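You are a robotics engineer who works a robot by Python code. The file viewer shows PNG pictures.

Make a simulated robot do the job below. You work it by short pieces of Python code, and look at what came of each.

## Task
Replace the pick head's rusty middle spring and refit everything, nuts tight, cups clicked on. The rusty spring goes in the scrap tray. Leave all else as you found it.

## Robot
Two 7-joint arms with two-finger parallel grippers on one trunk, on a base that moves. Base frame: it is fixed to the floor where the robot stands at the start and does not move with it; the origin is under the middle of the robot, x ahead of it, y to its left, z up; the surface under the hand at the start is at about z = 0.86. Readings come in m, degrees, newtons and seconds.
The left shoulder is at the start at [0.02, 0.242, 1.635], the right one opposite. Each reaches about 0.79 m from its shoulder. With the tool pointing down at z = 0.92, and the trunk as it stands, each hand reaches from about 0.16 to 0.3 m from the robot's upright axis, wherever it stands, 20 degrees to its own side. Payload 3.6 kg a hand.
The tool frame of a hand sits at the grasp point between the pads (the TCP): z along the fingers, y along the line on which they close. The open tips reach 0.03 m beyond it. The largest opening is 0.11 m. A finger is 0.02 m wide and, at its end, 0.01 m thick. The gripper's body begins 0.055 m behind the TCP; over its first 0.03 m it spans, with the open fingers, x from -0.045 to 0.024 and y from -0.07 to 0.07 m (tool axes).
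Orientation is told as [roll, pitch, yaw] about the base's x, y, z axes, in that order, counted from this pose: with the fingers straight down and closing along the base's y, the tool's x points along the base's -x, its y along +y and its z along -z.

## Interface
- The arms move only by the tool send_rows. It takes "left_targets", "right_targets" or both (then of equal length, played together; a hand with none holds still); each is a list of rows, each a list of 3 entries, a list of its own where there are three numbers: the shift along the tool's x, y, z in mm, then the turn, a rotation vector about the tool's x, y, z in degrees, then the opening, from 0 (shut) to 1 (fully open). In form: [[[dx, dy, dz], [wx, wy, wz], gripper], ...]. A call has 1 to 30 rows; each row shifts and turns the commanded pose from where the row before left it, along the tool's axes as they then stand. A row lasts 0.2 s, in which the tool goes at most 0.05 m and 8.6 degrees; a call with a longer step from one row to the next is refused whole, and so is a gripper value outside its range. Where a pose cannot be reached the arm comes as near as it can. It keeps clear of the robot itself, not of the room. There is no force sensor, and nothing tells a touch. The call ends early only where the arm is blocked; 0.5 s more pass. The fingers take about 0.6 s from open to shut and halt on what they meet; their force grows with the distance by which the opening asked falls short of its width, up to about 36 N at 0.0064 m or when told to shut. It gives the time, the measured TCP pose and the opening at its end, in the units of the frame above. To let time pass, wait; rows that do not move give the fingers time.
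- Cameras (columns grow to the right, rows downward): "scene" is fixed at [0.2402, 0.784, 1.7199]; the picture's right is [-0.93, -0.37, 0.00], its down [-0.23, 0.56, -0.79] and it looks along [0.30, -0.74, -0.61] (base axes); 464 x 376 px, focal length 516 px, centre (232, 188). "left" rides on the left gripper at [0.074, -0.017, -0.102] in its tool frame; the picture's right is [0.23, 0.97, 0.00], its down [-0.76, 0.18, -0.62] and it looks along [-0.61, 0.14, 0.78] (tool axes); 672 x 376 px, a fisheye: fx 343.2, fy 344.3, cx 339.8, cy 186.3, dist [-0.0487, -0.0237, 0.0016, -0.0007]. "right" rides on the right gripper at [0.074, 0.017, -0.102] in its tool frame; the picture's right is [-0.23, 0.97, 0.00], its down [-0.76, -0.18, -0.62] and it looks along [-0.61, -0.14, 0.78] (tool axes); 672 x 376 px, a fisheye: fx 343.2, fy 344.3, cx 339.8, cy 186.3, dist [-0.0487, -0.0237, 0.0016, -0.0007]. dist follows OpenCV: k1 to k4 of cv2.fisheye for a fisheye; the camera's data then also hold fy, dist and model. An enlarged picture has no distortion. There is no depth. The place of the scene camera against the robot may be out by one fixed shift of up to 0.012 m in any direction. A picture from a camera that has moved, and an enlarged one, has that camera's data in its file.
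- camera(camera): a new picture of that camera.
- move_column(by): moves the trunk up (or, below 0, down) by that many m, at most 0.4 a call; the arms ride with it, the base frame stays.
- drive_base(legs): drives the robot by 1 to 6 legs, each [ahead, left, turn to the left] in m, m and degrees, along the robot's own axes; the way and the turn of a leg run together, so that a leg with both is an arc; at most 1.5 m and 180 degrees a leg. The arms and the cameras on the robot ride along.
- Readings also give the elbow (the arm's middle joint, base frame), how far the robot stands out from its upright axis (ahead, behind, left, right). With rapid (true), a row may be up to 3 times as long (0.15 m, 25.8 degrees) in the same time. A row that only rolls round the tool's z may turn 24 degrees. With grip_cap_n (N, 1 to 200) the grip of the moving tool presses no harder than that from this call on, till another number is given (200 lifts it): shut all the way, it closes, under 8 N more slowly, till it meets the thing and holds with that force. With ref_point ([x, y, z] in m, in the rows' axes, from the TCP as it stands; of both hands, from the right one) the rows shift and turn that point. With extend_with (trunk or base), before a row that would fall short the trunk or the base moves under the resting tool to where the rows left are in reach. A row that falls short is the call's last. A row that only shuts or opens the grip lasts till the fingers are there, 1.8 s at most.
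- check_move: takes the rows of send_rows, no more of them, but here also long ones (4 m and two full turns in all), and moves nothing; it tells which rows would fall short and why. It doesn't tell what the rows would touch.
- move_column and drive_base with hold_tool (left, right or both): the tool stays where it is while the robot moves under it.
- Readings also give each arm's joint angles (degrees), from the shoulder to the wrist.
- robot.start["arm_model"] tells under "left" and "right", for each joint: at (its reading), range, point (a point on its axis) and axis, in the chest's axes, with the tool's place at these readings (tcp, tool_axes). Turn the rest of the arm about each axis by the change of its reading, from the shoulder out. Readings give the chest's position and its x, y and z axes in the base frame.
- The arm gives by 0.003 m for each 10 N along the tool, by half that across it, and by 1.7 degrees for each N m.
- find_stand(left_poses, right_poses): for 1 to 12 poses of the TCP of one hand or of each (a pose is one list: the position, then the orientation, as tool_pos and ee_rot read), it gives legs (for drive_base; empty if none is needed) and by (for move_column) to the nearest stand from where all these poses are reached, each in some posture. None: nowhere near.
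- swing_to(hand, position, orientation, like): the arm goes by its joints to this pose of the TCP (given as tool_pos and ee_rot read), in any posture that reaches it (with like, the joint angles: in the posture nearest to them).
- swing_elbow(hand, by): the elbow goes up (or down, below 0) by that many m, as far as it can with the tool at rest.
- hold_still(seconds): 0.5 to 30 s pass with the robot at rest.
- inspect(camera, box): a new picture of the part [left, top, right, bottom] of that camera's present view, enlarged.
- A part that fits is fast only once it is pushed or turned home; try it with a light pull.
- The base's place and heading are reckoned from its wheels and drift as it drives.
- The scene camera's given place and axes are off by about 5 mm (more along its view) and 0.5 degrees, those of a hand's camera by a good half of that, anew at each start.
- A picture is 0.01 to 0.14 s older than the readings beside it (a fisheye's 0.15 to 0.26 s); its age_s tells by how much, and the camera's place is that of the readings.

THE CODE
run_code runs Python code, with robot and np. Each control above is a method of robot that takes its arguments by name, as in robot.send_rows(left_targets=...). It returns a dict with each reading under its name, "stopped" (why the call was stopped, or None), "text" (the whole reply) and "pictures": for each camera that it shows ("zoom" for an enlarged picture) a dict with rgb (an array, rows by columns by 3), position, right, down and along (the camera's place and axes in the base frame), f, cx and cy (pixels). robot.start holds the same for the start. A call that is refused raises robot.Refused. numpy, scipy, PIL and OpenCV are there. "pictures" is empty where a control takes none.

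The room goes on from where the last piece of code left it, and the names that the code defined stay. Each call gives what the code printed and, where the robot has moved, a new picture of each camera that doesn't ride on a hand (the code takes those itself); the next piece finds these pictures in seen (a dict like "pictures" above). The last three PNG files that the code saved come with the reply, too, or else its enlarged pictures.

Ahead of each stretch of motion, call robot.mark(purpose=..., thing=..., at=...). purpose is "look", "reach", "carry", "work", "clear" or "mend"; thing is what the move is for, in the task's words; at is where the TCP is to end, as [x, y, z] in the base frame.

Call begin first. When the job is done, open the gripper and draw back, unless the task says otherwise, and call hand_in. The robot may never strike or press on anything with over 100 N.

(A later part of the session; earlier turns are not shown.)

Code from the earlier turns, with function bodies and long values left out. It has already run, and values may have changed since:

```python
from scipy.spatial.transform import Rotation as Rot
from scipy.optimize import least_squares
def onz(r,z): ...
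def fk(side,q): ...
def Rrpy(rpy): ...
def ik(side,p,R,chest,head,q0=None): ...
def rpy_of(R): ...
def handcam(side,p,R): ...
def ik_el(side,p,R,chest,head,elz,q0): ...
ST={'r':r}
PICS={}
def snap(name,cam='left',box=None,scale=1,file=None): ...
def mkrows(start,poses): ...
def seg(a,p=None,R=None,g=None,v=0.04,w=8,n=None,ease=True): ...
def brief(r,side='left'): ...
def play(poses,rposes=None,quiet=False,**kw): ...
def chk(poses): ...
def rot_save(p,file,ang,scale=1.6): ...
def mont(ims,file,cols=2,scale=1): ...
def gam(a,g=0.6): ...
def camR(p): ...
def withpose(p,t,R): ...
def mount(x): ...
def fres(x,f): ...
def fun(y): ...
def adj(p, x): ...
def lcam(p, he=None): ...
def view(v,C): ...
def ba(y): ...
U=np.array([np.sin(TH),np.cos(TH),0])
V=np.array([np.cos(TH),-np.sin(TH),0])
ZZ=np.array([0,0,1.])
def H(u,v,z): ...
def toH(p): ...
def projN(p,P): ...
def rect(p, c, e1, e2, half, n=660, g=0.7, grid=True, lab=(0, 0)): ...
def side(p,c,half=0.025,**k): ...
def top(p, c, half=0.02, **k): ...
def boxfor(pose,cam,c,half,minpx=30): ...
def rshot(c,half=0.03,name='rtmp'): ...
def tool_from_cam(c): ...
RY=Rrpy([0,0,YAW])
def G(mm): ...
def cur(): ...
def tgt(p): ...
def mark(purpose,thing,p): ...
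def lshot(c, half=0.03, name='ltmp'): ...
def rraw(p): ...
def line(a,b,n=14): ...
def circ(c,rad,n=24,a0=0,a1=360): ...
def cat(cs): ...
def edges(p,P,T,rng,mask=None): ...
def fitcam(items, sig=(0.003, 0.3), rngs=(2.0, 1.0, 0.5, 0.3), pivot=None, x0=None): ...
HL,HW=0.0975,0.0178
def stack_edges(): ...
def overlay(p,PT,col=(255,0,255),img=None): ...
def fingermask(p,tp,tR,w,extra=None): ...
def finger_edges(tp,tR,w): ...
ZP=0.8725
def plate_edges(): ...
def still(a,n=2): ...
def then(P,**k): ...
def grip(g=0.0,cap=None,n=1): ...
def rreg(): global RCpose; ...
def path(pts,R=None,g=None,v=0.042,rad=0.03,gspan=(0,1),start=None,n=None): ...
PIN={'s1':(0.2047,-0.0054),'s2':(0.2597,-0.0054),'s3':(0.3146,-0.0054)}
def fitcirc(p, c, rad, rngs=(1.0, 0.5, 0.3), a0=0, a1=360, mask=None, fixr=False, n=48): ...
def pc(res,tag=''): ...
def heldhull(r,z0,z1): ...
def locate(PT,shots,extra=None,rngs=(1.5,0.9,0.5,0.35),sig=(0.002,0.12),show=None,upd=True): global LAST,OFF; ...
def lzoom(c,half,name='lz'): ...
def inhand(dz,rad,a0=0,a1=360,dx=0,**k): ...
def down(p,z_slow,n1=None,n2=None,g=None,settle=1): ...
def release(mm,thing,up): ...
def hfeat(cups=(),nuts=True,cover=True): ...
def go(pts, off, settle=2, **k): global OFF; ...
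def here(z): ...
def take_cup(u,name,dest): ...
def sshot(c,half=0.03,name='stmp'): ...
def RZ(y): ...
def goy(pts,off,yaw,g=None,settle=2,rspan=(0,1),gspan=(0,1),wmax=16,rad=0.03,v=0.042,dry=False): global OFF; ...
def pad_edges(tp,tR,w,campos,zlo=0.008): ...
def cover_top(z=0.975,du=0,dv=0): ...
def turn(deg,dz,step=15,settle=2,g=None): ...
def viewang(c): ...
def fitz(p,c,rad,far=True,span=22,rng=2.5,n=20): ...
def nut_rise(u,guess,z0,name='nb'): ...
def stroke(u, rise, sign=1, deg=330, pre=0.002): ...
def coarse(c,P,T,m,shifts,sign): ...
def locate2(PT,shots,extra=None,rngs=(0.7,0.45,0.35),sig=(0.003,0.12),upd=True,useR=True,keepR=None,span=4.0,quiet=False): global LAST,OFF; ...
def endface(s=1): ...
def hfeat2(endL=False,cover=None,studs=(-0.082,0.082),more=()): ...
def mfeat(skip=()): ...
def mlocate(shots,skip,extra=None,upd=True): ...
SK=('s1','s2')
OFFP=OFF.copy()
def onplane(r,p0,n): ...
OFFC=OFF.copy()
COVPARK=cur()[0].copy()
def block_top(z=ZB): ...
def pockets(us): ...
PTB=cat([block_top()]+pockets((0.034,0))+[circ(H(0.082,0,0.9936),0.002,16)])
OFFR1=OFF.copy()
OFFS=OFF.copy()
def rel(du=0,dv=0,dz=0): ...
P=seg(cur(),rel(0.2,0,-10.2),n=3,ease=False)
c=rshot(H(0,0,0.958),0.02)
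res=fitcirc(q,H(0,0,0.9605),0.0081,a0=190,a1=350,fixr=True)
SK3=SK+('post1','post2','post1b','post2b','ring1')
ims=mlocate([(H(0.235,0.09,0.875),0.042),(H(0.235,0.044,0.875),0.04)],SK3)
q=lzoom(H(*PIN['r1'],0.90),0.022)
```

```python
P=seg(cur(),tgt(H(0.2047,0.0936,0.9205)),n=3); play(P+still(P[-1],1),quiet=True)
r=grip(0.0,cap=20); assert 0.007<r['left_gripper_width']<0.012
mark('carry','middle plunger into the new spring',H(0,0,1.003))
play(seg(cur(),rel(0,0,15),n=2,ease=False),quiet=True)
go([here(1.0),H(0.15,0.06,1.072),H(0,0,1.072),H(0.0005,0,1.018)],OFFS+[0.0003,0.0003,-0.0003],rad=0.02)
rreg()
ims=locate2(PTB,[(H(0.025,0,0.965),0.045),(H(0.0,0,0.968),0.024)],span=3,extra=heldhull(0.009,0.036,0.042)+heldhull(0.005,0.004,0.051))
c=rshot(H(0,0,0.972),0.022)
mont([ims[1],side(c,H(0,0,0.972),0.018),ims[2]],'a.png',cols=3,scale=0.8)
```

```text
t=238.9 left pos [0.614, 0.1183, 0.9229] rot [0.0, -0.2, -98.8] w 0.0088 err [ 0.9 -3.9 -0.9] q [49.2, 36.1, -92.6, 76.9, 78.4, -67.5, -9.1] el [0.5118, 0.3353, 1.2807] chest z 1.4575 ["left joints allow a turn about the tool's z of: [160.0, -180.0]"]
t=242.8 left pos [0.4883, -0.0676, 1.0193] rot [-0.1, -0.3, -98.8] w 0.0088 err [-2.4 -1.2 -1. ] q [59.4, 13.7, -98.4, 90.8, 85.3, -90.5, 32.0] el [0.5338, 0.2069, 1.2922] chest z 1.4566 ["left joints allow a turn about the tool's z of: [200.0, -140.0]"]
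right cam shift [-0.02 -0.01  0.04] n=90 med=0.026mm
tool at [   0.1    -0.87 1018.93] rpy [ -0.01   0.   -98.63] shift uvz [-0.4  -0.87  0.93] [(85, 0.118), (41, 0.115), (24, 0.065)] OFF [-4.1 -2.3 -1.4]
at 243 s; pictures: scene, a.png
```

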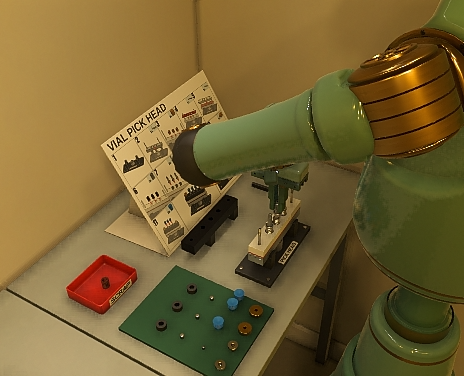

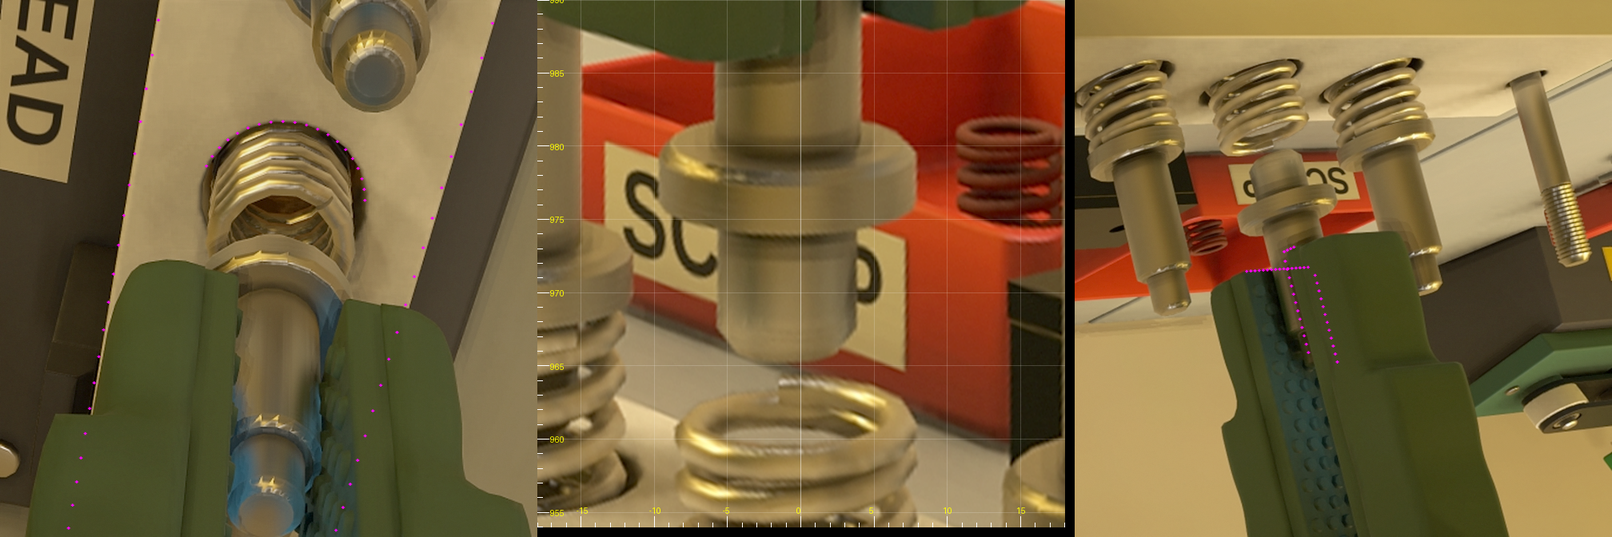

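```python
P=seg(cur(),rel(0,0.8,-4),n=1,ease=False); P=then(P,p=P[-1][0]-[0,0,0.0108],n=4,ease=False); play(P+still(P[-1],2))
ims=locate2(PTB,[(H(0.025,0,0.965),0.045),(H(0.0,0,0.968),0.024)],span=2,extra=heldhull(0.009,0.036,0.043)+heldhull(0.005,0.004,0.051),upd=False,useR=False)
c=rshot(H(0,0,0.965),0.022)
mont([ims[1],side(c,H(0,0,0.962),0.018)],'a.png',cols=2,scale=0.8)
```

```text
t=244.3 left pos [0.4896, -0.068, 1.0052] rot [0.0, -0.4, -98.8] w 0.0088 err [-1.9 -1.5 -0.3] q [58.0, 13.3, -98.5, 88.4, 83.6, -88.7, 30.0] el [0.5264, 0.2079, 1.2849] chest z 1.4567 ["left joints allow a turn about the tool's z of: [200.0, -140.0]"]
tool at [   1.1     0.71 1005.29] rpy [  0.     0.   -98.62] shift uvz [1.   0.78 1.17] [(82, 0.133), (36, 0.124)] OFF [-3.2 -1.4 -0.2]
at 244 s; pictures: scene, a.png
```

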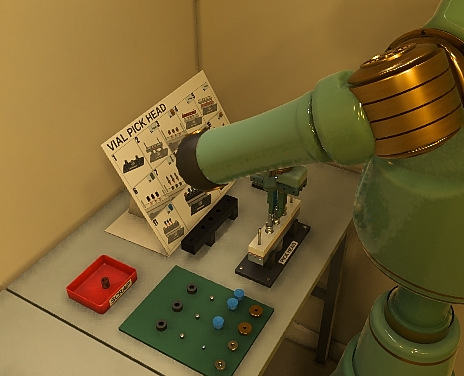

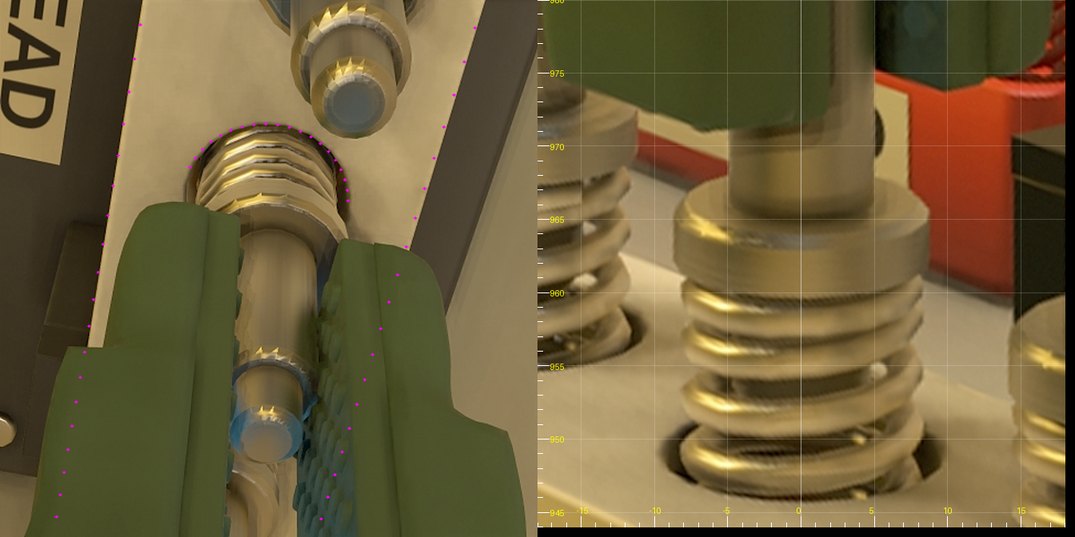

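```python
release(28,'middle plunger',0.045)
P=seg(cur(),tgt(here(1.048)),n=4); play(P+still(P[-1],2))
rreg()
PTB2=cat([block_top()]+pockets((0.034,0))+[circ(H(0.082,0,0.9936),0.002,16),circ(H(-0.082,0,0.9936),0.002,16,150,390)])
ims=locate2(PTB2,[(H(0.04,0,0.975),0.055),(H(-0.04,0,0.975),0.055)],span=3,upd=False)
out=[]
for u in (0.034,0,-0.034):
    q=lzoom(H(u,0,0.9975),0.008); c=rshot(H(u,0,0.99),0.012)
    out.append((top(q,H(u,0,0.9977),0.008,n=440),side(c,H(u,0,0.992),0.01,n=440)))
mont([o[0] for o in out]+[o[1] for o in out],'a.png',cols=3)
```

```text
t=244.9 left pos [0.4911, -0.0679, 1.0034] rot [0.0, -0.4, -98.8] w 0.0277 err [-0.4 -1.4 -2.1] q [57.8, 13.2, -98.6, 88.2, 83.4, -88.6, 29.8] el [0.5253, 0.2033, 1.2848] chest z 1.4566 ["left joints allow a turn about the tool's z of: [200.0, -140.0]"]
t=246.2 left pos [0.4885, -0.0679, 1.048] rot [0.0, -0.4, -98.8] w 0.0277 err [-3.  -1.4 -1.4] q [62.6, 14.9, -97.7, 95.2, 89.2, -93.7, 35.1] el [0.5388, 0.21, 1.3082] chest z 1.4566 ["left joints allow a turn about the tool's z of: [200.0, -130.0]"]
right cam shift [-0.    0.13  0.06] n=90 med=0.026mm
tool at [   1.13   -0.62 1047.02] rpy [  0.1   -0.12 -99.  ] shift uvz [ 1.03 -0.55 -0.98] [(119, 0.147), (76, 0.156), (44, 0.031)] OFF [-4.5 -1.2 -2.3]
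at 246 s; pictures: scene, a.png
```

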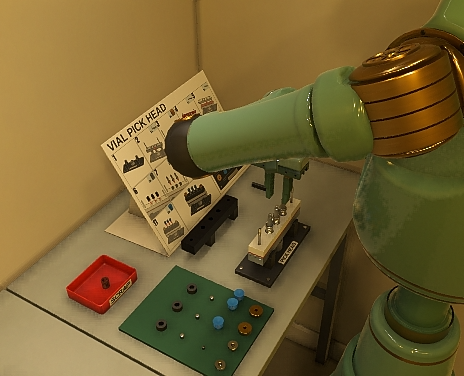

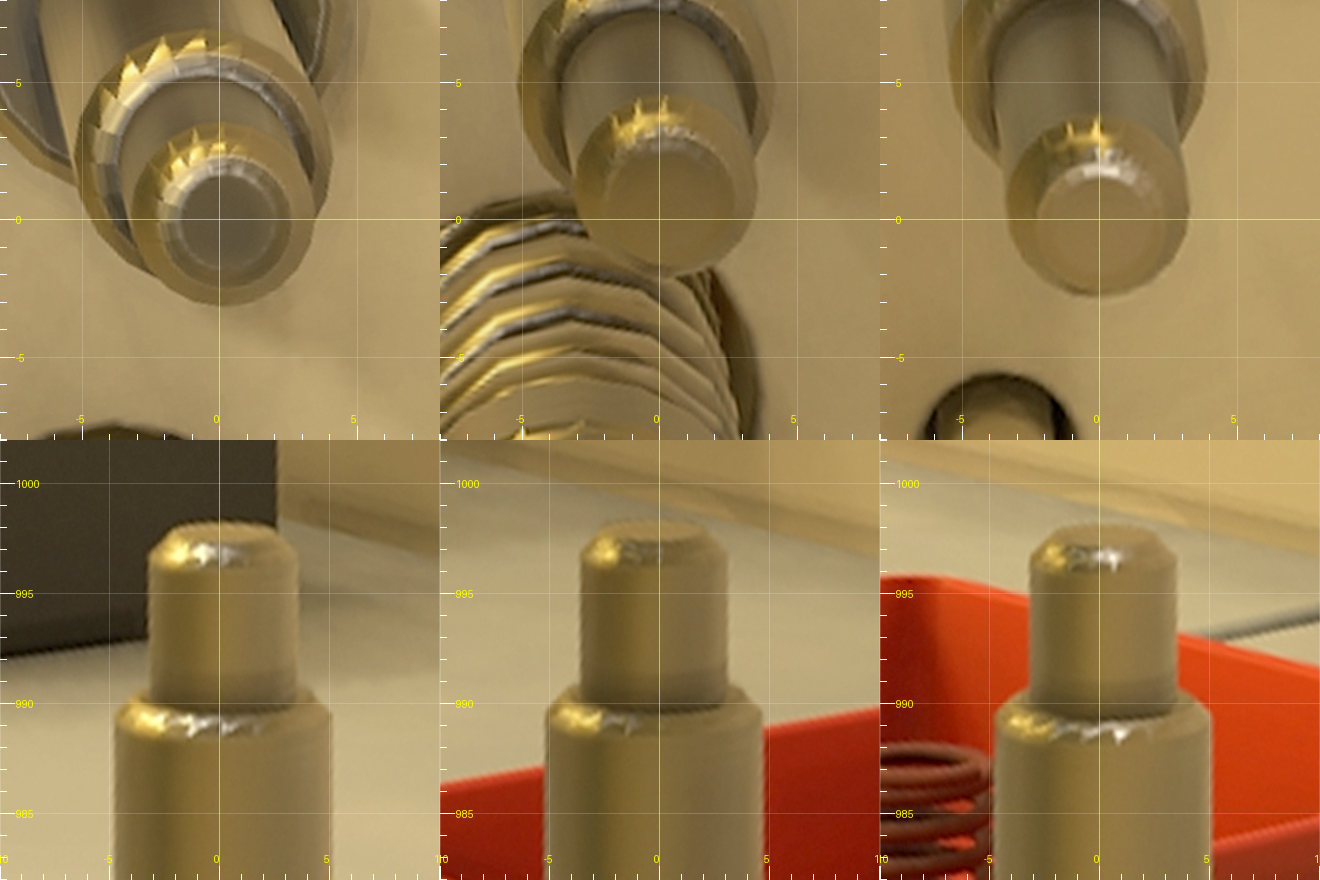

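```python
mark('reach','cover',COVPARK+OFFC)
go([H(0.02,0.09,1.048),COVPARK+OFFC+[0,0,0.06],COVPARK+OFFC+[0,0,0.0005]],OFFC,g=G(50),gspan=(0,0.5),settle=1,v=0.035)
r=grip(0.0,cap=200); assert 0.033<r['left_gripper_width']<0.038
snap('cov5')
a=PICS['cov1']['rgb'][:,230:470]; b=PICS['cov5']['rgb'][:,230:470]
mont([gam(a,0.5),gam(b,0.5)],'a.png',scale=2)
```

```text
t=248.7 left pos [0.6442, -0.0568, 0.9323] rot [0.1, 0.1, -99.0] w 0.0497 err [-2.1 -4.5 -1.5] q [54.0, -0.1, -87.7, 32.6, 86.2, -71.7, -20.2] el [0.4927, 0.1391, 1.274] chest z 1.4566 ["left joints allow a turn about the tool's z of: [150.0, -190.0]"]
t=249.6 left pos [0.6447, -0.0566, 0.9326] rot [0.1, 0.1, -99.0] w 0.0358 err [-1.6 -4.3 -1.2] q [54.1, -0.2, -87.6, 32.2, 86.3, -71.8, -20.4] el [0.4906, 0.1394, 1.2727] chest z 1.4566 ["left joints allow a turn about the tool's z of: [150.0, -190.0]"]
at 250 s; pictures: scene, a.png
```

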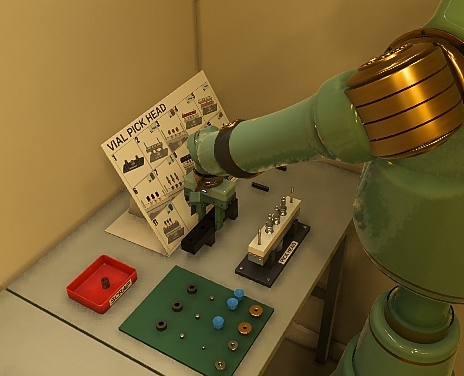

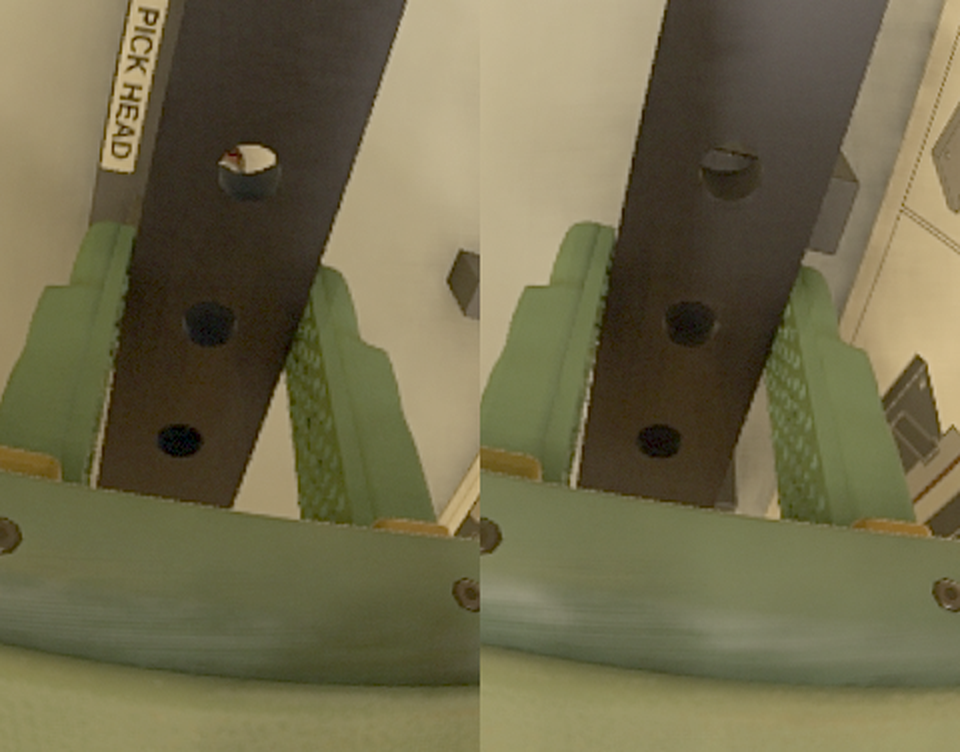

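```python
# plate edges relative to the block, from the last look at the head
pl=[withpose(PICS[k],*LAST['pose']) for k in ('loc0','loc1')]
def lineoff(p,a,b,nrm,rng=1.2):
    o=0
    for rg in (rng,0.4):
        P,T=line(a+o*nrm,b+o*nrm,30); sc=p['f']/np.mean((P-p['position'])@p['along'])/1000
        q,nr,ok=edges(p,P,T,max(2,rg*sc),fingermask(p,LAST['tp'],LAST['tR'],0.03)); J=((projN(p,P+nrm*1e-3)-projN(p,P))*nr).sum(1)/1e-3
        o+=np.median((((q-projN(p,P))*nr).sum(1)/J)[ok])
    return o
LB=dict(n=lineoff(pl[0],H(0.0,-0.043,ZP),H(0.039,-0.043,ZP),V,0.7),f=lineoff(pl[0],H(0.0,-0.029,ZP),H(0.039,-0.029,ZP),V),e=lineoff(pl[0],H(0.0397,-0.043,ZP),H(0.0397,-0.029,ZP),U),pn=lineoff(pl[0],H(0.045,-0.044,ZP-0.001),H(0.08,-0.044,ZP-0.001),V),pf=lineoff(pl[0],H(0.0,0.044,ZP-0.001),H(0.08,0.044,ZP-0.001),V)); print({k:round(v*1000,2) for k,v in LB.items()})
mark('carry','cover onto the studs',H(0,0,0.989))
go([here(1.0),H(0.03,0.12,1.056),H(0,0,1.056),H(0.001,0.0002,1.0425)],OFFC,v=0.03,rad=0.025)
rreg()
def cover_fit(zb):
    # cover pose in the right camera, v and yaw taken from the left camera
    pts=cat([line(H(-0.04,-0.029+LB['f'],ZP),H(0.039,-0.029+LB['f'],ZP),24),line(H(-0.04,-0.043+LB['n'],ZP),H(0.039,-0.043+LB['n'],ZP),24),line(H(0.0397+LB['e'],-0.043,ZP),H(0.0397+LB['e'],-0.029,ZP),12),line(H(0.045,-0.044+LB['pn'],ZP-0.001),H(0.1,-0.044+LB['pn'],ZP-0.001),16),line(H(-0.1,0.044+LB['pf'],ZP-0.001),H(0.1,0.044+LB['pf'],ZP-0.001),30)])
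    hull=[[[x,y,z] for x in(-0.1,0.072) for y in(-0.0185,0.0185) for z in(0.012,0.041)]]
    ims=locate2(pts,[(H(0.03,-0.01,0.88),0.07)],extra=hull,span=2.5,upd=False,keepR=np.r_[28:44])
    v0=toH(LAST['tp'])[1]; yaw=rpy_of(LAST['tR'])[2]+98.5
    pics=[rshot(H(u,-0.005,zb+0.012),0.035,'cf%d'%i) for i,u in enumerate((-0.085,0.085))]
    b=0.001
    E=cat([line([-HL,-HW,0],[-0.02,-HW,0],30),line([0.045,-HW,0],[HL,-HW,0],30),line([-HL,-HW,0],[-HL,HW,0],16),line([-HL,HW,b],[-HL,HW,0.021],16),line([HL,-HW,b],[HL,-HW,0.021],16),line([-HL,-HW,b],[-HL,-HW,0.021],10)])
    Bm=np.array([U,V,ZZ]).T
    def W(x):
        R=Rot.from_rotvec([x[3],x[4],x[5]]).as_matrix(); return H(0,0,zb)+Bm@x[:3]+(E[0]@Bm.T)@R.T,(E[1]@Bm.T)@R.T
    x=np.array([0,v0,0,0,0,np.radians(yaw)])
    for rg in (2.5,1.2,0.6,0.4):
        Q=[]
        for p in pics:
            P,T=W(x); sc=p['f']/np.mean((P-p['position'])@p['along'])/1000; Q.append((p,sc)+edges(p,P,T,max(2,rg*sc)))
        f=lambda x: np.concatenate([((projN(p,W(x)[0])-q)*nr).sum(1)[ok]/sc/(0.3*rg) for p,sc,q,nr,ok in Q]+[np.repeat([(x[1]-v0)/0.0003,(x[5]-np.radians(yaw))/np.radians(0.1),x[3:5]@U[:2]/np.radians(0.3)],6)])
        s=least_squares(f,x,loss='soft_l1',x_scale=1e-3); x=s.x
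    print('cover uvz',(x[:3]*1000+[0,0,zb*1000]).round(2),'roll(U)',round(np.degrees(x[3:5]@U[:2]),2),'pitch(V)',round(np.degrees(x[3:5]@V[:2]),2),'yaw',round(np.degrees(x[5]),2),'| left v',round(v0*1000,2),'yaw',round(yaw,2))
    return x,[ims[0]]+[overlay(p,W(x)) for p in pics]
xc,ims=cover_fit(1.003)
mont(ims,'a.png',cols=3,scale=0.8)
```

```text
{'n': np.float64(0.5), 'f': np.float64(0.44), 'e': np.float64(0.71), 'pn': np.float64(-0.13), 'pf': np.float64(0.79)}
t=253.0 left pos [0.4908, -0.0683, 1.0428] rot [0.1, 0.1, -99.0] w 0.0358 err [-0.9 -1.7 -2. ] q [61.7, 14.4, -97.6, 93.9, 88.5, -93.8, 34.4] el [0.5405, 0.2086, 1.3033] chest z 1.4588 ["left joints allow a turn about the tool's z of: [200.0, -130.0]"]
right cam shift [ 0.03 -0.13  0.01] n=90 med=0.046mm
tool at [   2.3     0.54 1042.35] rpy [  0.12  -0.09 -98.6 ] shift uvz [ 1.3   0.34 -0.15] [(67, 0.037), (16, 0.025)] OFF [-3.4 -0.1 -2.5]
cover uvz [   1.63    0.57 1004.37] roll(U) 0.04 pitch(V) 0.04 yaw -0.47 | left v 0.54 yaw -0.1
at 253 s; pictures: scene, a.png
```

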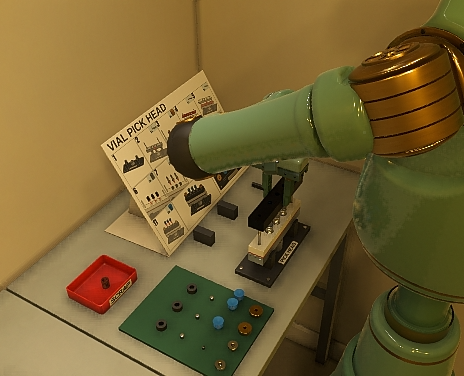

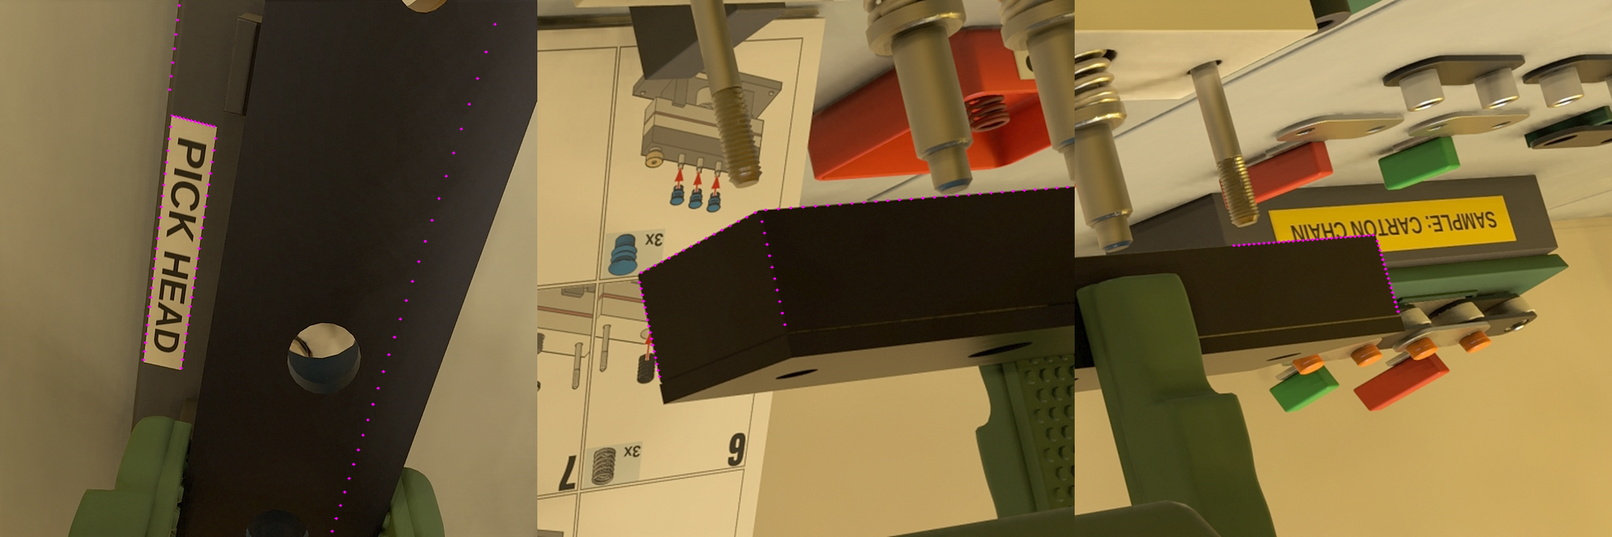

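```python
def corner_lat(p,u,v,z0,z1):
    c=H(u,v,(z0+z1)/2); d=c-p['position']; d[2]=0; d/=np.linalg.norm(d); rt=np.cross(d,ZZ); o=0
    for rg in (2.5,0.8,0.4):
        P,T=line(H(u,v,z0)+o*rt,H(u,v,z1)+o*rt,20); sc=p['f']/np.mean((P-p['position'])@p['along'])/1000
        q,nr,ok=edges(p,P,T,max(2,rg*sc)); J=((projN(p,P+rt*1e-3)-projN(p,P))*nr).sum(1)/1e-3
        o+=np.median((((q-projN(p,P))*nr).sum(1)/J)[ok])
    return o*1000,(rt@U,rt@V)
def cover_lat(zb):
    A=[];b=[]
    for u,v in ((-HL,HW),(-HL,-HW),(HL,-HW)):
        p1=rshot(H(u,v,0.94),0.016); p2=rshot(H(u,v,zb+0.011),0.016)
        o1,rt=corner_lat(p1,u,v,0.933,0.947); o2,_=corner_lat(p2,u,v,zb+0.003,zb+0.019)
        print((u,v),'block',round(o1,2),'cover',round(o2,2),np.round(rt,2))
        # yaw counter-clockwise: V->U
        A.append([rt[0],rt[1],(rt[0]*v-rt[1]*u)*1000*np.pi/180]); b.append(o2-o1)
    return np.array(A),np.array(b)
A,b=cover_lat(1.0044)
for v0 in (0,0.5,1.0):
    s=np.linalg.lstsq(A[:,[0,2]],b-A[:,1]*v0,rcond=None)[0]; print('v',v0,'u,yaw',s,(A[:,[0,2]]@s+A[:,1]*v0-b).round(2))
p=lzoom(LAST['tp']+[0,0,-0.012]+0.03*U,0.055)
zt=1.0044+0.0258
print('cover edges in left cam',[[round(lineoff(p,H(u-0.008,s*0.018+0.0005,zt),H(u+0.008,s*0.018+0.0005,zt),V)*1000+0.5,2) for s in(-1,1)] for u in (0.02,0.065)])
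print('label edges',[[round(lineoff(p,H(u-0.008,v,ZP),H(u+0.008,v,ZP),V,0.7)*1000,2) for v in(-0.0425,-0.0286)] for u in (-0.025,0.03)])
pl0=LAST
mont([top(p,H(0.045,0,zt),0.045)],'a.png',cols=1)
```

```text
(-0.0975, 0.0178) block -0.16 cover -1.3 [-0.81  0.58]
(-0.0975, -0.0178) block -0.26 cover -1.62 [-0.76  0.65]
(0.0975, -0.0178) block -0.28 cover 0.35 [-0.47  0.88]
v 0 u,yaw [ 0.6788 -0.6819] [ 0.08 -0.07 -0.03]
v 0.5 u,yaw [ 1.2305 -0.5645] [ 0.01 -0.01 -0.  ]
v 1.0 u,yaw [ 1.7822 -0.4471] [-0.06  0.05  0.02]
cover edges in left cam [[np.float64(0.46), np.float64(0.14)], [np.float64(0.41), np.float64(0.05)]]
label edges [[np.float64(-0.08), np.float64(0.0)], [np.float64(-0.16), np.float64(-0.1)]]
at 253 s; pictures: a.png
```

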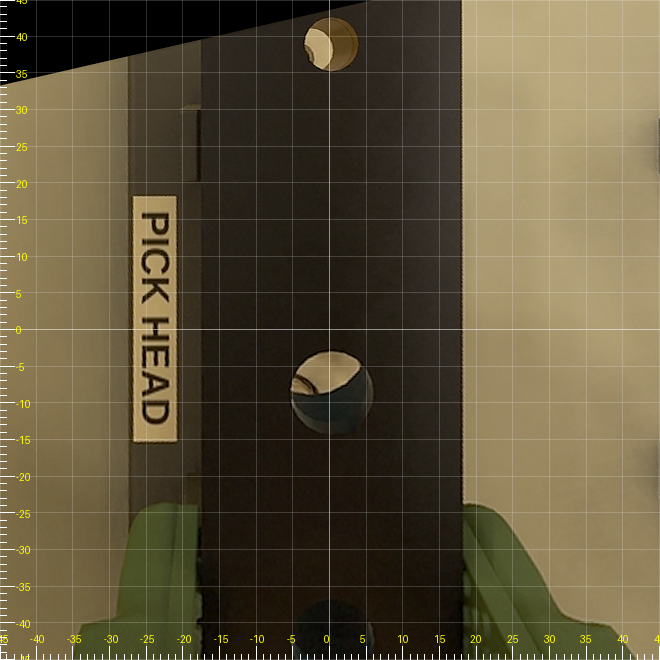

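```python
P=seg(cur(),rel(-1.3,-0.4,-8.5),RZ(-97.95),n=3,ease=False); play(P+still(P[-1],2))
def stud_lat(u):
    p=rshot(H(u,0,0.975),0.02); c=H(u,0,0.96); d=c-p['position']; d[2]=0; d/=np.linalg.norm(d); rt=np.cross(d,ZZ)
    o=[]
    for s in (-1,1):
        a=s*0.003
        for rg in (1.2,0.4):
            P,T=line(H(u,0,0.962)+a*rt,H(u,0,0.974)+a*rt,20); sc=p['f']/np.mean((P-p['position'])@p['along'])/1000
            q,nr,ok=edges(p,P,T,max(2,rg*sc)); J=((projN(p,P+rt*1e-3)-projN(p,P))*nr).sum(1)/1e-3
            a+=np.median((((q-projN(p,P))*nr).sum(1)/J)[ok])
        o.append(a*1000)
    print('stud',u,np.round(o,2),'centre',round(np.mean(o),2))
stud_lat(-0.082); stud_lat(0.082)
A,b=cover_lat(0.996)
for v0 in (-0.5,0,0.5):
    s=np.linalg.lstsq(A[:,[0,2]],b-A[:,1]*v0,rcond=None)[0]; print('v',v0,'u,yaw',s,(A[:,[0,2]]@s+A[:,1]*v0-b).round(2))
xc,ims=cover_fit(0.996)
```

```text
t=254.1 left pos [0.4896, -0.0702, 1.0346] rot [-0.1, 0.1, -98.4] w 0.0358 err [-1.5 -2.4 -1.7] q [60.8, 13.8, -97.7, 92.5, 87.5, -92.9, 34.1] el [0.5373, 0.2062, 1.3017] chest z 1.4588 ["left joints allow a turn about the tool's z of: [200.0, -140.0]"]
stud -0.082 [-3.14  2.46] centre -0.34
stud 0.082 [-2.67  2.83] centre 0.08
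(-0.0975, 0.0178) block -0.22 cover -0.23 [-0.81  0.58]
(-0.0975, -0.0178) block -0.31 cover -0.44 [-0.76  0.65]
(0.0975, -0.0178) block -0.29 cover -0.28 [-0.47  0.88]
v -0.5 u,yaw [-0.5068 -0.1542] [ 0.02 -0.02 -0.01]
v 0 u,yaw [ 0.0448 -0.0368] [-0.05  0.05  0.02]
v 0.5 u,yaw [0.5965 0.0805] [-0.12  0.11  0.04]
tool at [   0.71   -0.27 1033.44] rpy [  0.04  -0.04 -98.07] shift uvz [ 1.01 -0.07 -0.56] [(67, 0.042), (16, 0.024)] OFF [-3.8 -0.3 -2.9]
cover uvz [  0.16  -0.25 995.49] roll(U) 0.14 pitch(V) 0.07 yaw -0.01 | left v -0.27 yaw 0.43
at 254 s; pictures: scene, 522_zoom.png, 523_zoom.png, 524_zoom.png
```

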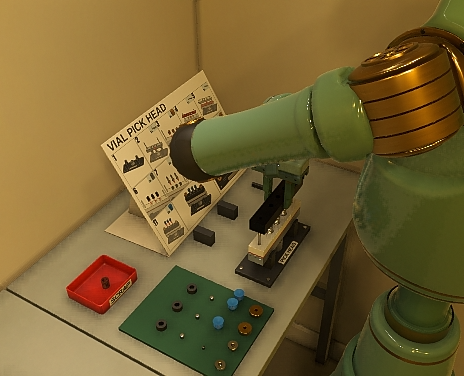

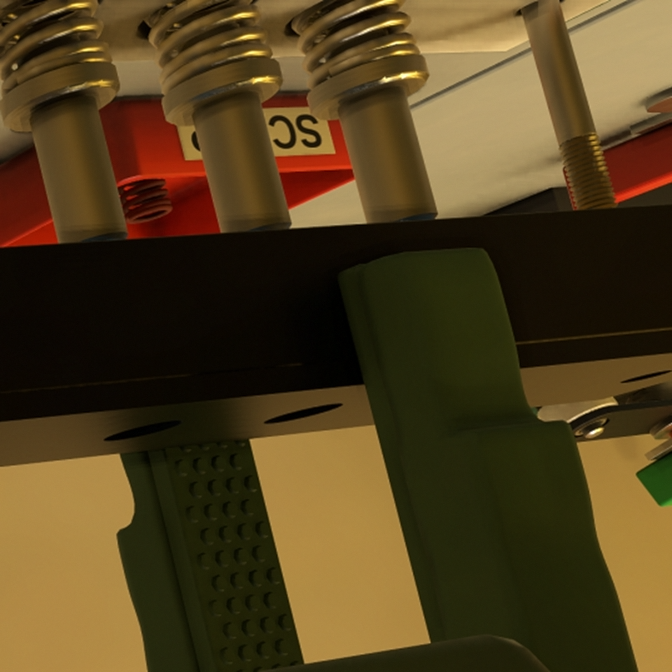

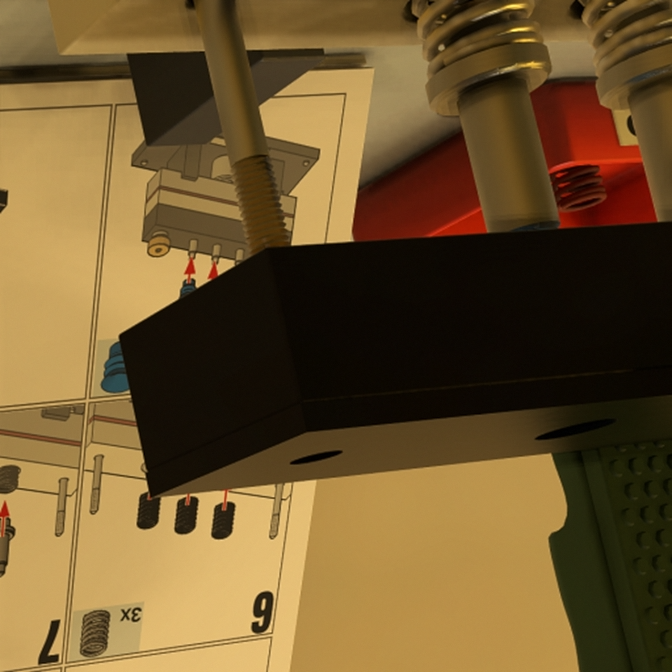

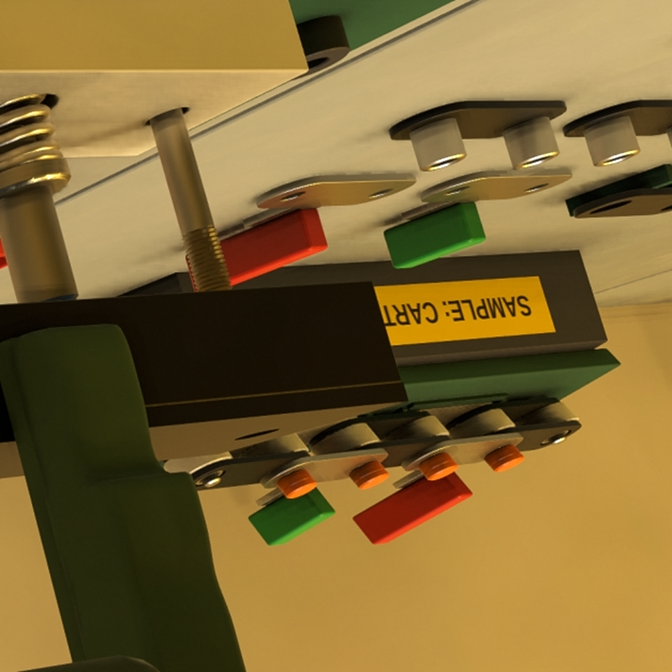

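```python
def cover_z(zb):
    out=[]
    for u0,u1 in ((-0.095,-0.07),(0.07,0.095)):
        p=rshot(H((u0+u1)/2,-HW,zb+0.012),0.025); o=0
        for rg in (3,0.6):
            P,T=line(H(u0,-HW,zb+o),H(u1,-HW,zb+o),20); sc=p['f']/np.mean((P-p['position'])@p['along'])/1000
            q,nr,ok=edges(p,P,T,max(2,rg*sc)); J=((projN(p,P+ZZ*1e-3)-projN(p,P))*nr).sum(1)/1e-3
            o+=np.median((((q-projN(p,P))*nr).sum(1)/J)[ok])
        out.append(round((zb+o)*1000,2))
    return out
zb=0.9955
for dz,n in ((8,3),(14,4),(10,3)):
    P=seg(cur(),rel(0,0,-dz),n=n,ease=False); r=play(P+still(P[-1],1)); zb-=dz/1000
    zz=cover_z(zb); print('expected',round(zb*1000,1),'seen',zz)
    if max(zz)-zb*1000>2.0 or r['left_tool_pos'][2]-cur()[0][2]>0.001: break
b=rshot(H(0,0,0.975),0.11)
mont([side(b,H(0,0,0.975),0.09,grid=False),gam(snap('cov6')['rgb'],0.6)],'a.png')
```

```text
t=255.0 left pos [0.4898, -0.0702, 1.0275] rot [0.0, 0.2, -98.4] w 0.0358 err [-1.3 -2.4 -0.8] q [60.0, 13.5, -97.8, 91.1, 86.6, -92.1, 33.0] el [0.532, 0.2015, 1.2971] chest z 1.4588 ["left joints allow a turn about the tool's z of: [200.0, -140.0]"]
expected 987.5 seen [np.float64(990.32), np.float64(990.48)]
at 255 s; pictures: scene, a.png
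```

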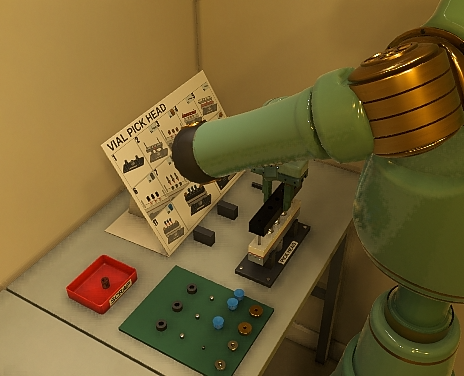

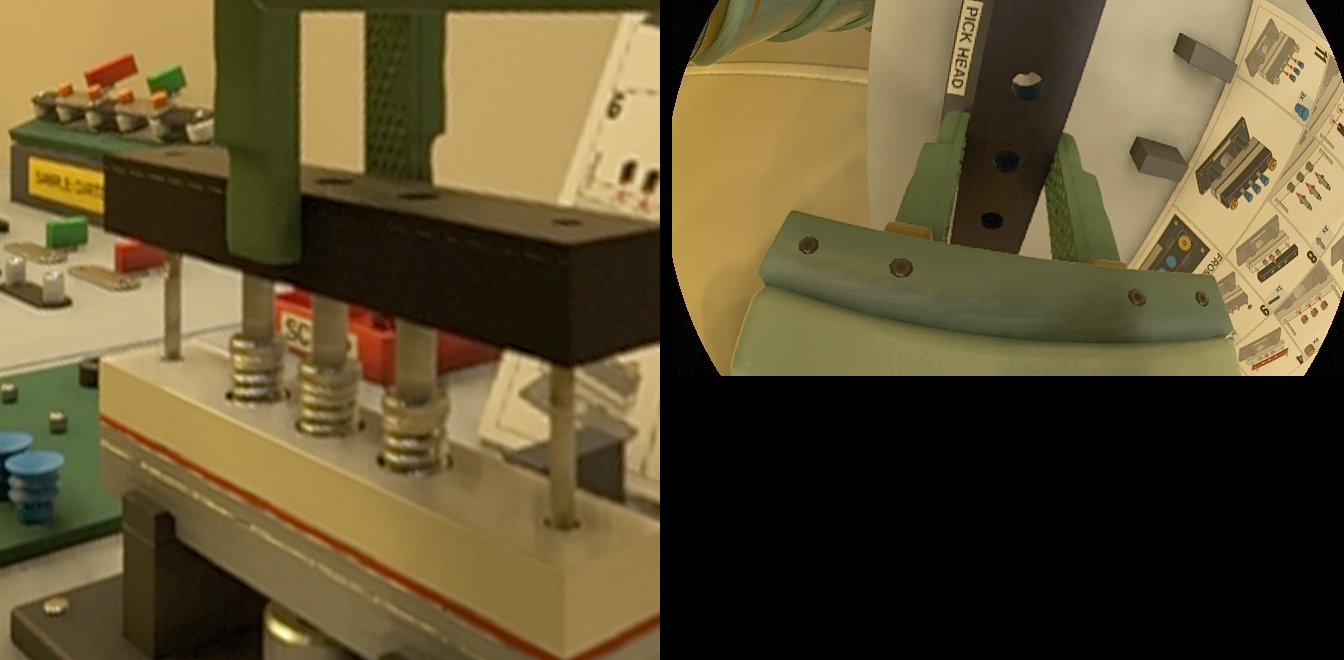

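```python
r=robot.hold_still(seconds=0.5); ST['r']=r; brief(r); print(cover_z(0.9885))
a=rshot(H(-0.085,-0.01,0.99),0.02); b=rshot(H(0.085,-0.01,0.99),0.02)
mont([rect(a,H(-0.085,-HW,0.99),-U,ZZ,0.018,lab=(85,990)),rect(b,H(0.085,-HW,0.99),-U,ZZ,0.018,lab=(-85,990))],'a.png',scale=0.8)
```

```text
t=255.5 left pos [0.4898, -0.0702, 1.0275] rot [0.0, 0.2, -98.4] w 0.0358 err [-1.3 -2.4 -0.8] q [60.0, 13.5, -97.8, 91.1, 86.6, -92.1, 33.0] el [0.532, 0.2015, 1.2971] chest z 1.4588 []
[np.float64(988.7), np.float64(988.91)]
at 256 s; pictures: scene, a.png
```

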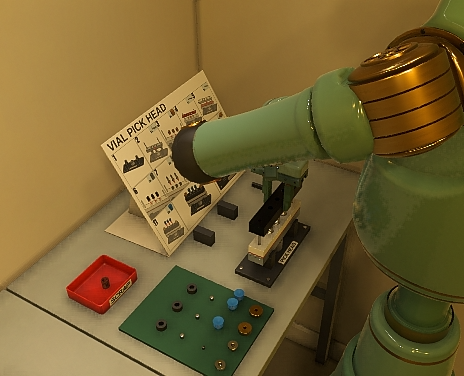

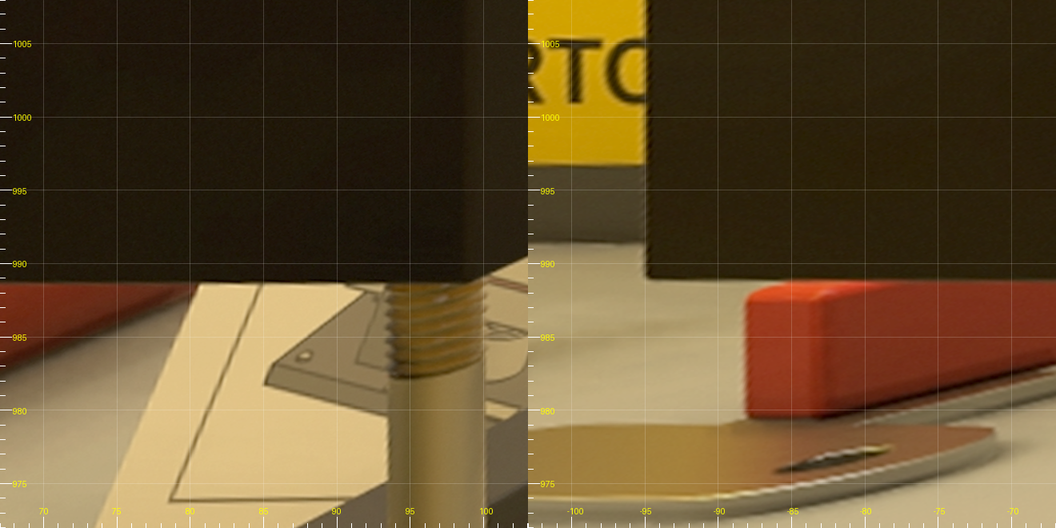

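```python
zb=0.9875
for k,(dz,n) in enumerate(((14,4),(10,3))):
    P=seg(cur(),rel(0.3*(k==0),-0.5*(k==0),-dz),n=n,ease=False); r=play(P+still(P[-1],2)); zb-=dz/1000
    zz=cover_z(zb); print('expected',round(zb*1000,1),'seen',zz)
    if max(zz)-zb*1000>2.5 or r['left_tool_pos'][2]-cur()[0][2]>0.001: break
b=rshot(H(0,0,0.975),0.11)
mont([side(b,H(0,0,0.975),0.09,grid=False),gam(snap('cov6')['rgb'],0.6)],'a.png')
```

```text
t=256.8 left pos [0.4887, -0.069, 1.013] rot [0.0, 0.1, -98.4] w 0.0358 err [-1.9 -1.5 -1.3] q [58.4, 13.2, -98.2, 89.3, 84.6, -90.5, 31.6] el [0.5275, 0.2021, 1.288] chest z 1.4588 ["left joints allow a turn about the tool's z of: [200.0, -140.0]"]
expected 973.5 seen [np.float64(974.18), np.float64(974.4)]
t=257.9 left pos [0.4882, -0.0697, 1.0019] rot [-0.1, 0.1, -98.4] w 0.0358 err [-2.4 -2.2 -2.4] q [57.4, 12.6, -98.3, 87.5, 83.4, -89.2, 30.3] el [0.5259, 0.2009, 1.2845] chest z 1.4588 ["left joints allow a turn about the tool's z of: [200.0, -140.0]"]
expected 963.5 seen [np.float64(964.39), np.float64(964.46)]
at 258 s; pictures: scene, a.png
```

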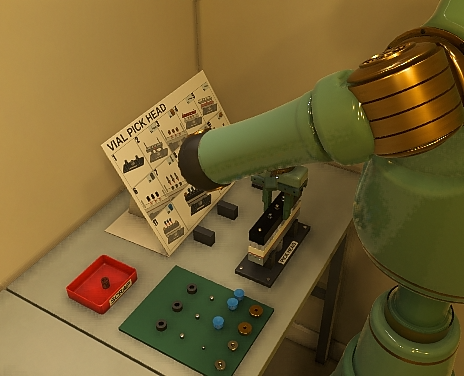

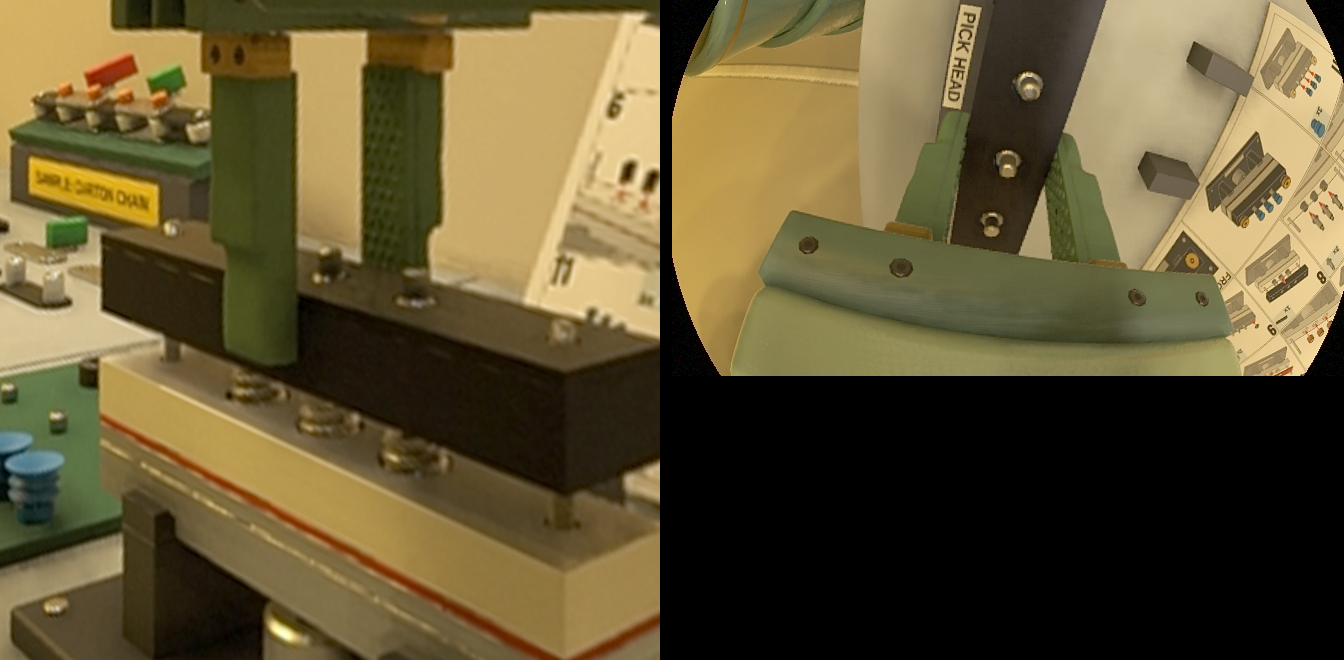

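```python
P=seg(cur(),rel(0,0,-15.5),n=4,ease=False); r=play(P+still(P[-1],2))
print(cover_z(0.9495))
release(50,'cover',0.05); play(still(cur(),1),quiet=True)
rreg()
c=rshot(H(0.09,-0.018,0.96),0.022); d=rshot(H(-0.09,-0.018,0.96),0.022)
mont([rect(c,H(0.09,-0.018,0.96),-U,ZZ,0.02,lab=(-90,960)),rect(d,H(-0.09,-0.018,0.96),-U,ZZ,0.02,lab=(90,960))],'a.png',scale=0.8)
```

```text
t=259.2 left pos [0.4907, -0.0706, 0.9878] rot [0.0, 0.1, -98.4] w 0.0358 err [ 0.1 -3.1 -1. ] q [55.8, 11.9, -98.5, 84.7, 81.6, -87.3, 28.3] el [0.52, 0.1996, 1.2772] chest z 1.4589 ["left joints allow a turn about the tool's z of: [200.0, -150.0]"]
[np.float64(949.75), np.float64(949.9)]
t=259.8 left pos [0.4884, -0.0697, 0.9866] rot [0.0, 0.2, -98.4] w 0.0501 err [-2.2 -2.2 -2.2] q [55.7, 11.9, -98.5, 84.5, 81.4, -87.1, 28.2] el [0.5181, 0.2005, 1.277] chest z 1.4588 ["left joints allow a turn about the tool's z of: [200.0, -150.0]"]
right cam shift [-0.1   0.06 -0.02] n=90 med=0.038mm
at 260 s; pictures: scene, a.png
```

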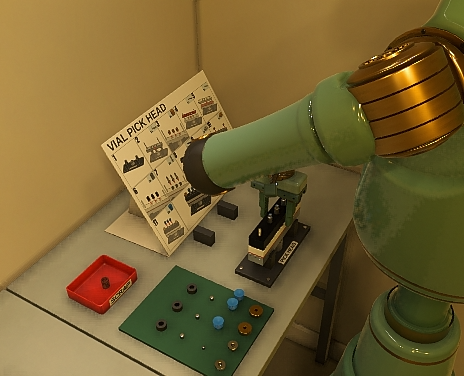

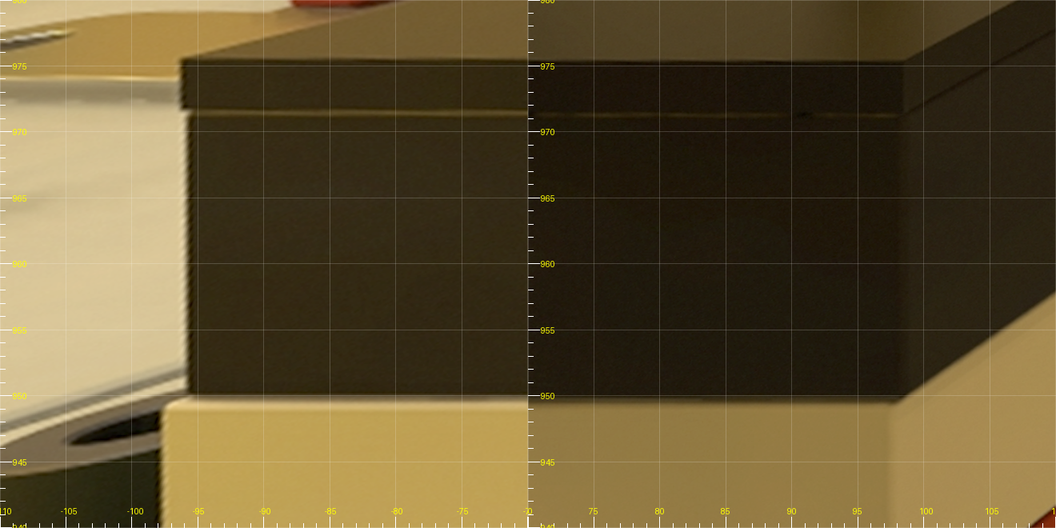

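```python
mark('reach','left washer',H(*PIN['p1'],0.9075))
go([here(1.05),H(0.16,-0.03,1.05),H(*PIN['p1'],0.99),H(*PIN['p1'],0.925)],OFFP+[0.0005,-0.0004,0],R=RY,g=G(32),gspan=(0.3,0.8),rad=0.02)
SKW=SK+('post1b','post2b','ring1b','post1','post2')
ims=mlocate([(H(0.31,-0.015,0.875),0.03),(H(0.29,0.07,0.875),0.045)],SKW)
q=lzoom(H(*PIN['p1'],0.881),0.016); res=fitcirc(q,H(0.287,-0.0545,0.8808),0.0099,a0=-50,a1=230); pc(res,'washer')
mont(ims+[overlay(q,circ(res[0],res[1],40))],'a.png',cols=3,scale=0.75)
```

```text
t=263.6 left pos [0.4781, 0.2238, 0.924] rot [-0.1, -0.2, -98.8] w 0.032 err [ 0.5 -1.2 -2.5] q [42.3, 56.4, -103.7, 107.1, 55.5, -61.4, 11.0] el [0.4723, 0.4397, 1.309] chest z 1.4588 ["left joints allow a turn about the tool's z of: [200.0, -170.0]"]
tool at [287.43 -55.84 924.16] rpy [  0.02  -0.06 -98.63] shift uvz [-0.27 -0.44 -0.84] [(46, 0.157), (87, 0.088)] OFF [-2.9 -1.4 -2.3]
washer [287.45 -55.17 880.8 ] r 9.8 med 0.047 48
at 264 s; pictures: scene, a.png
```

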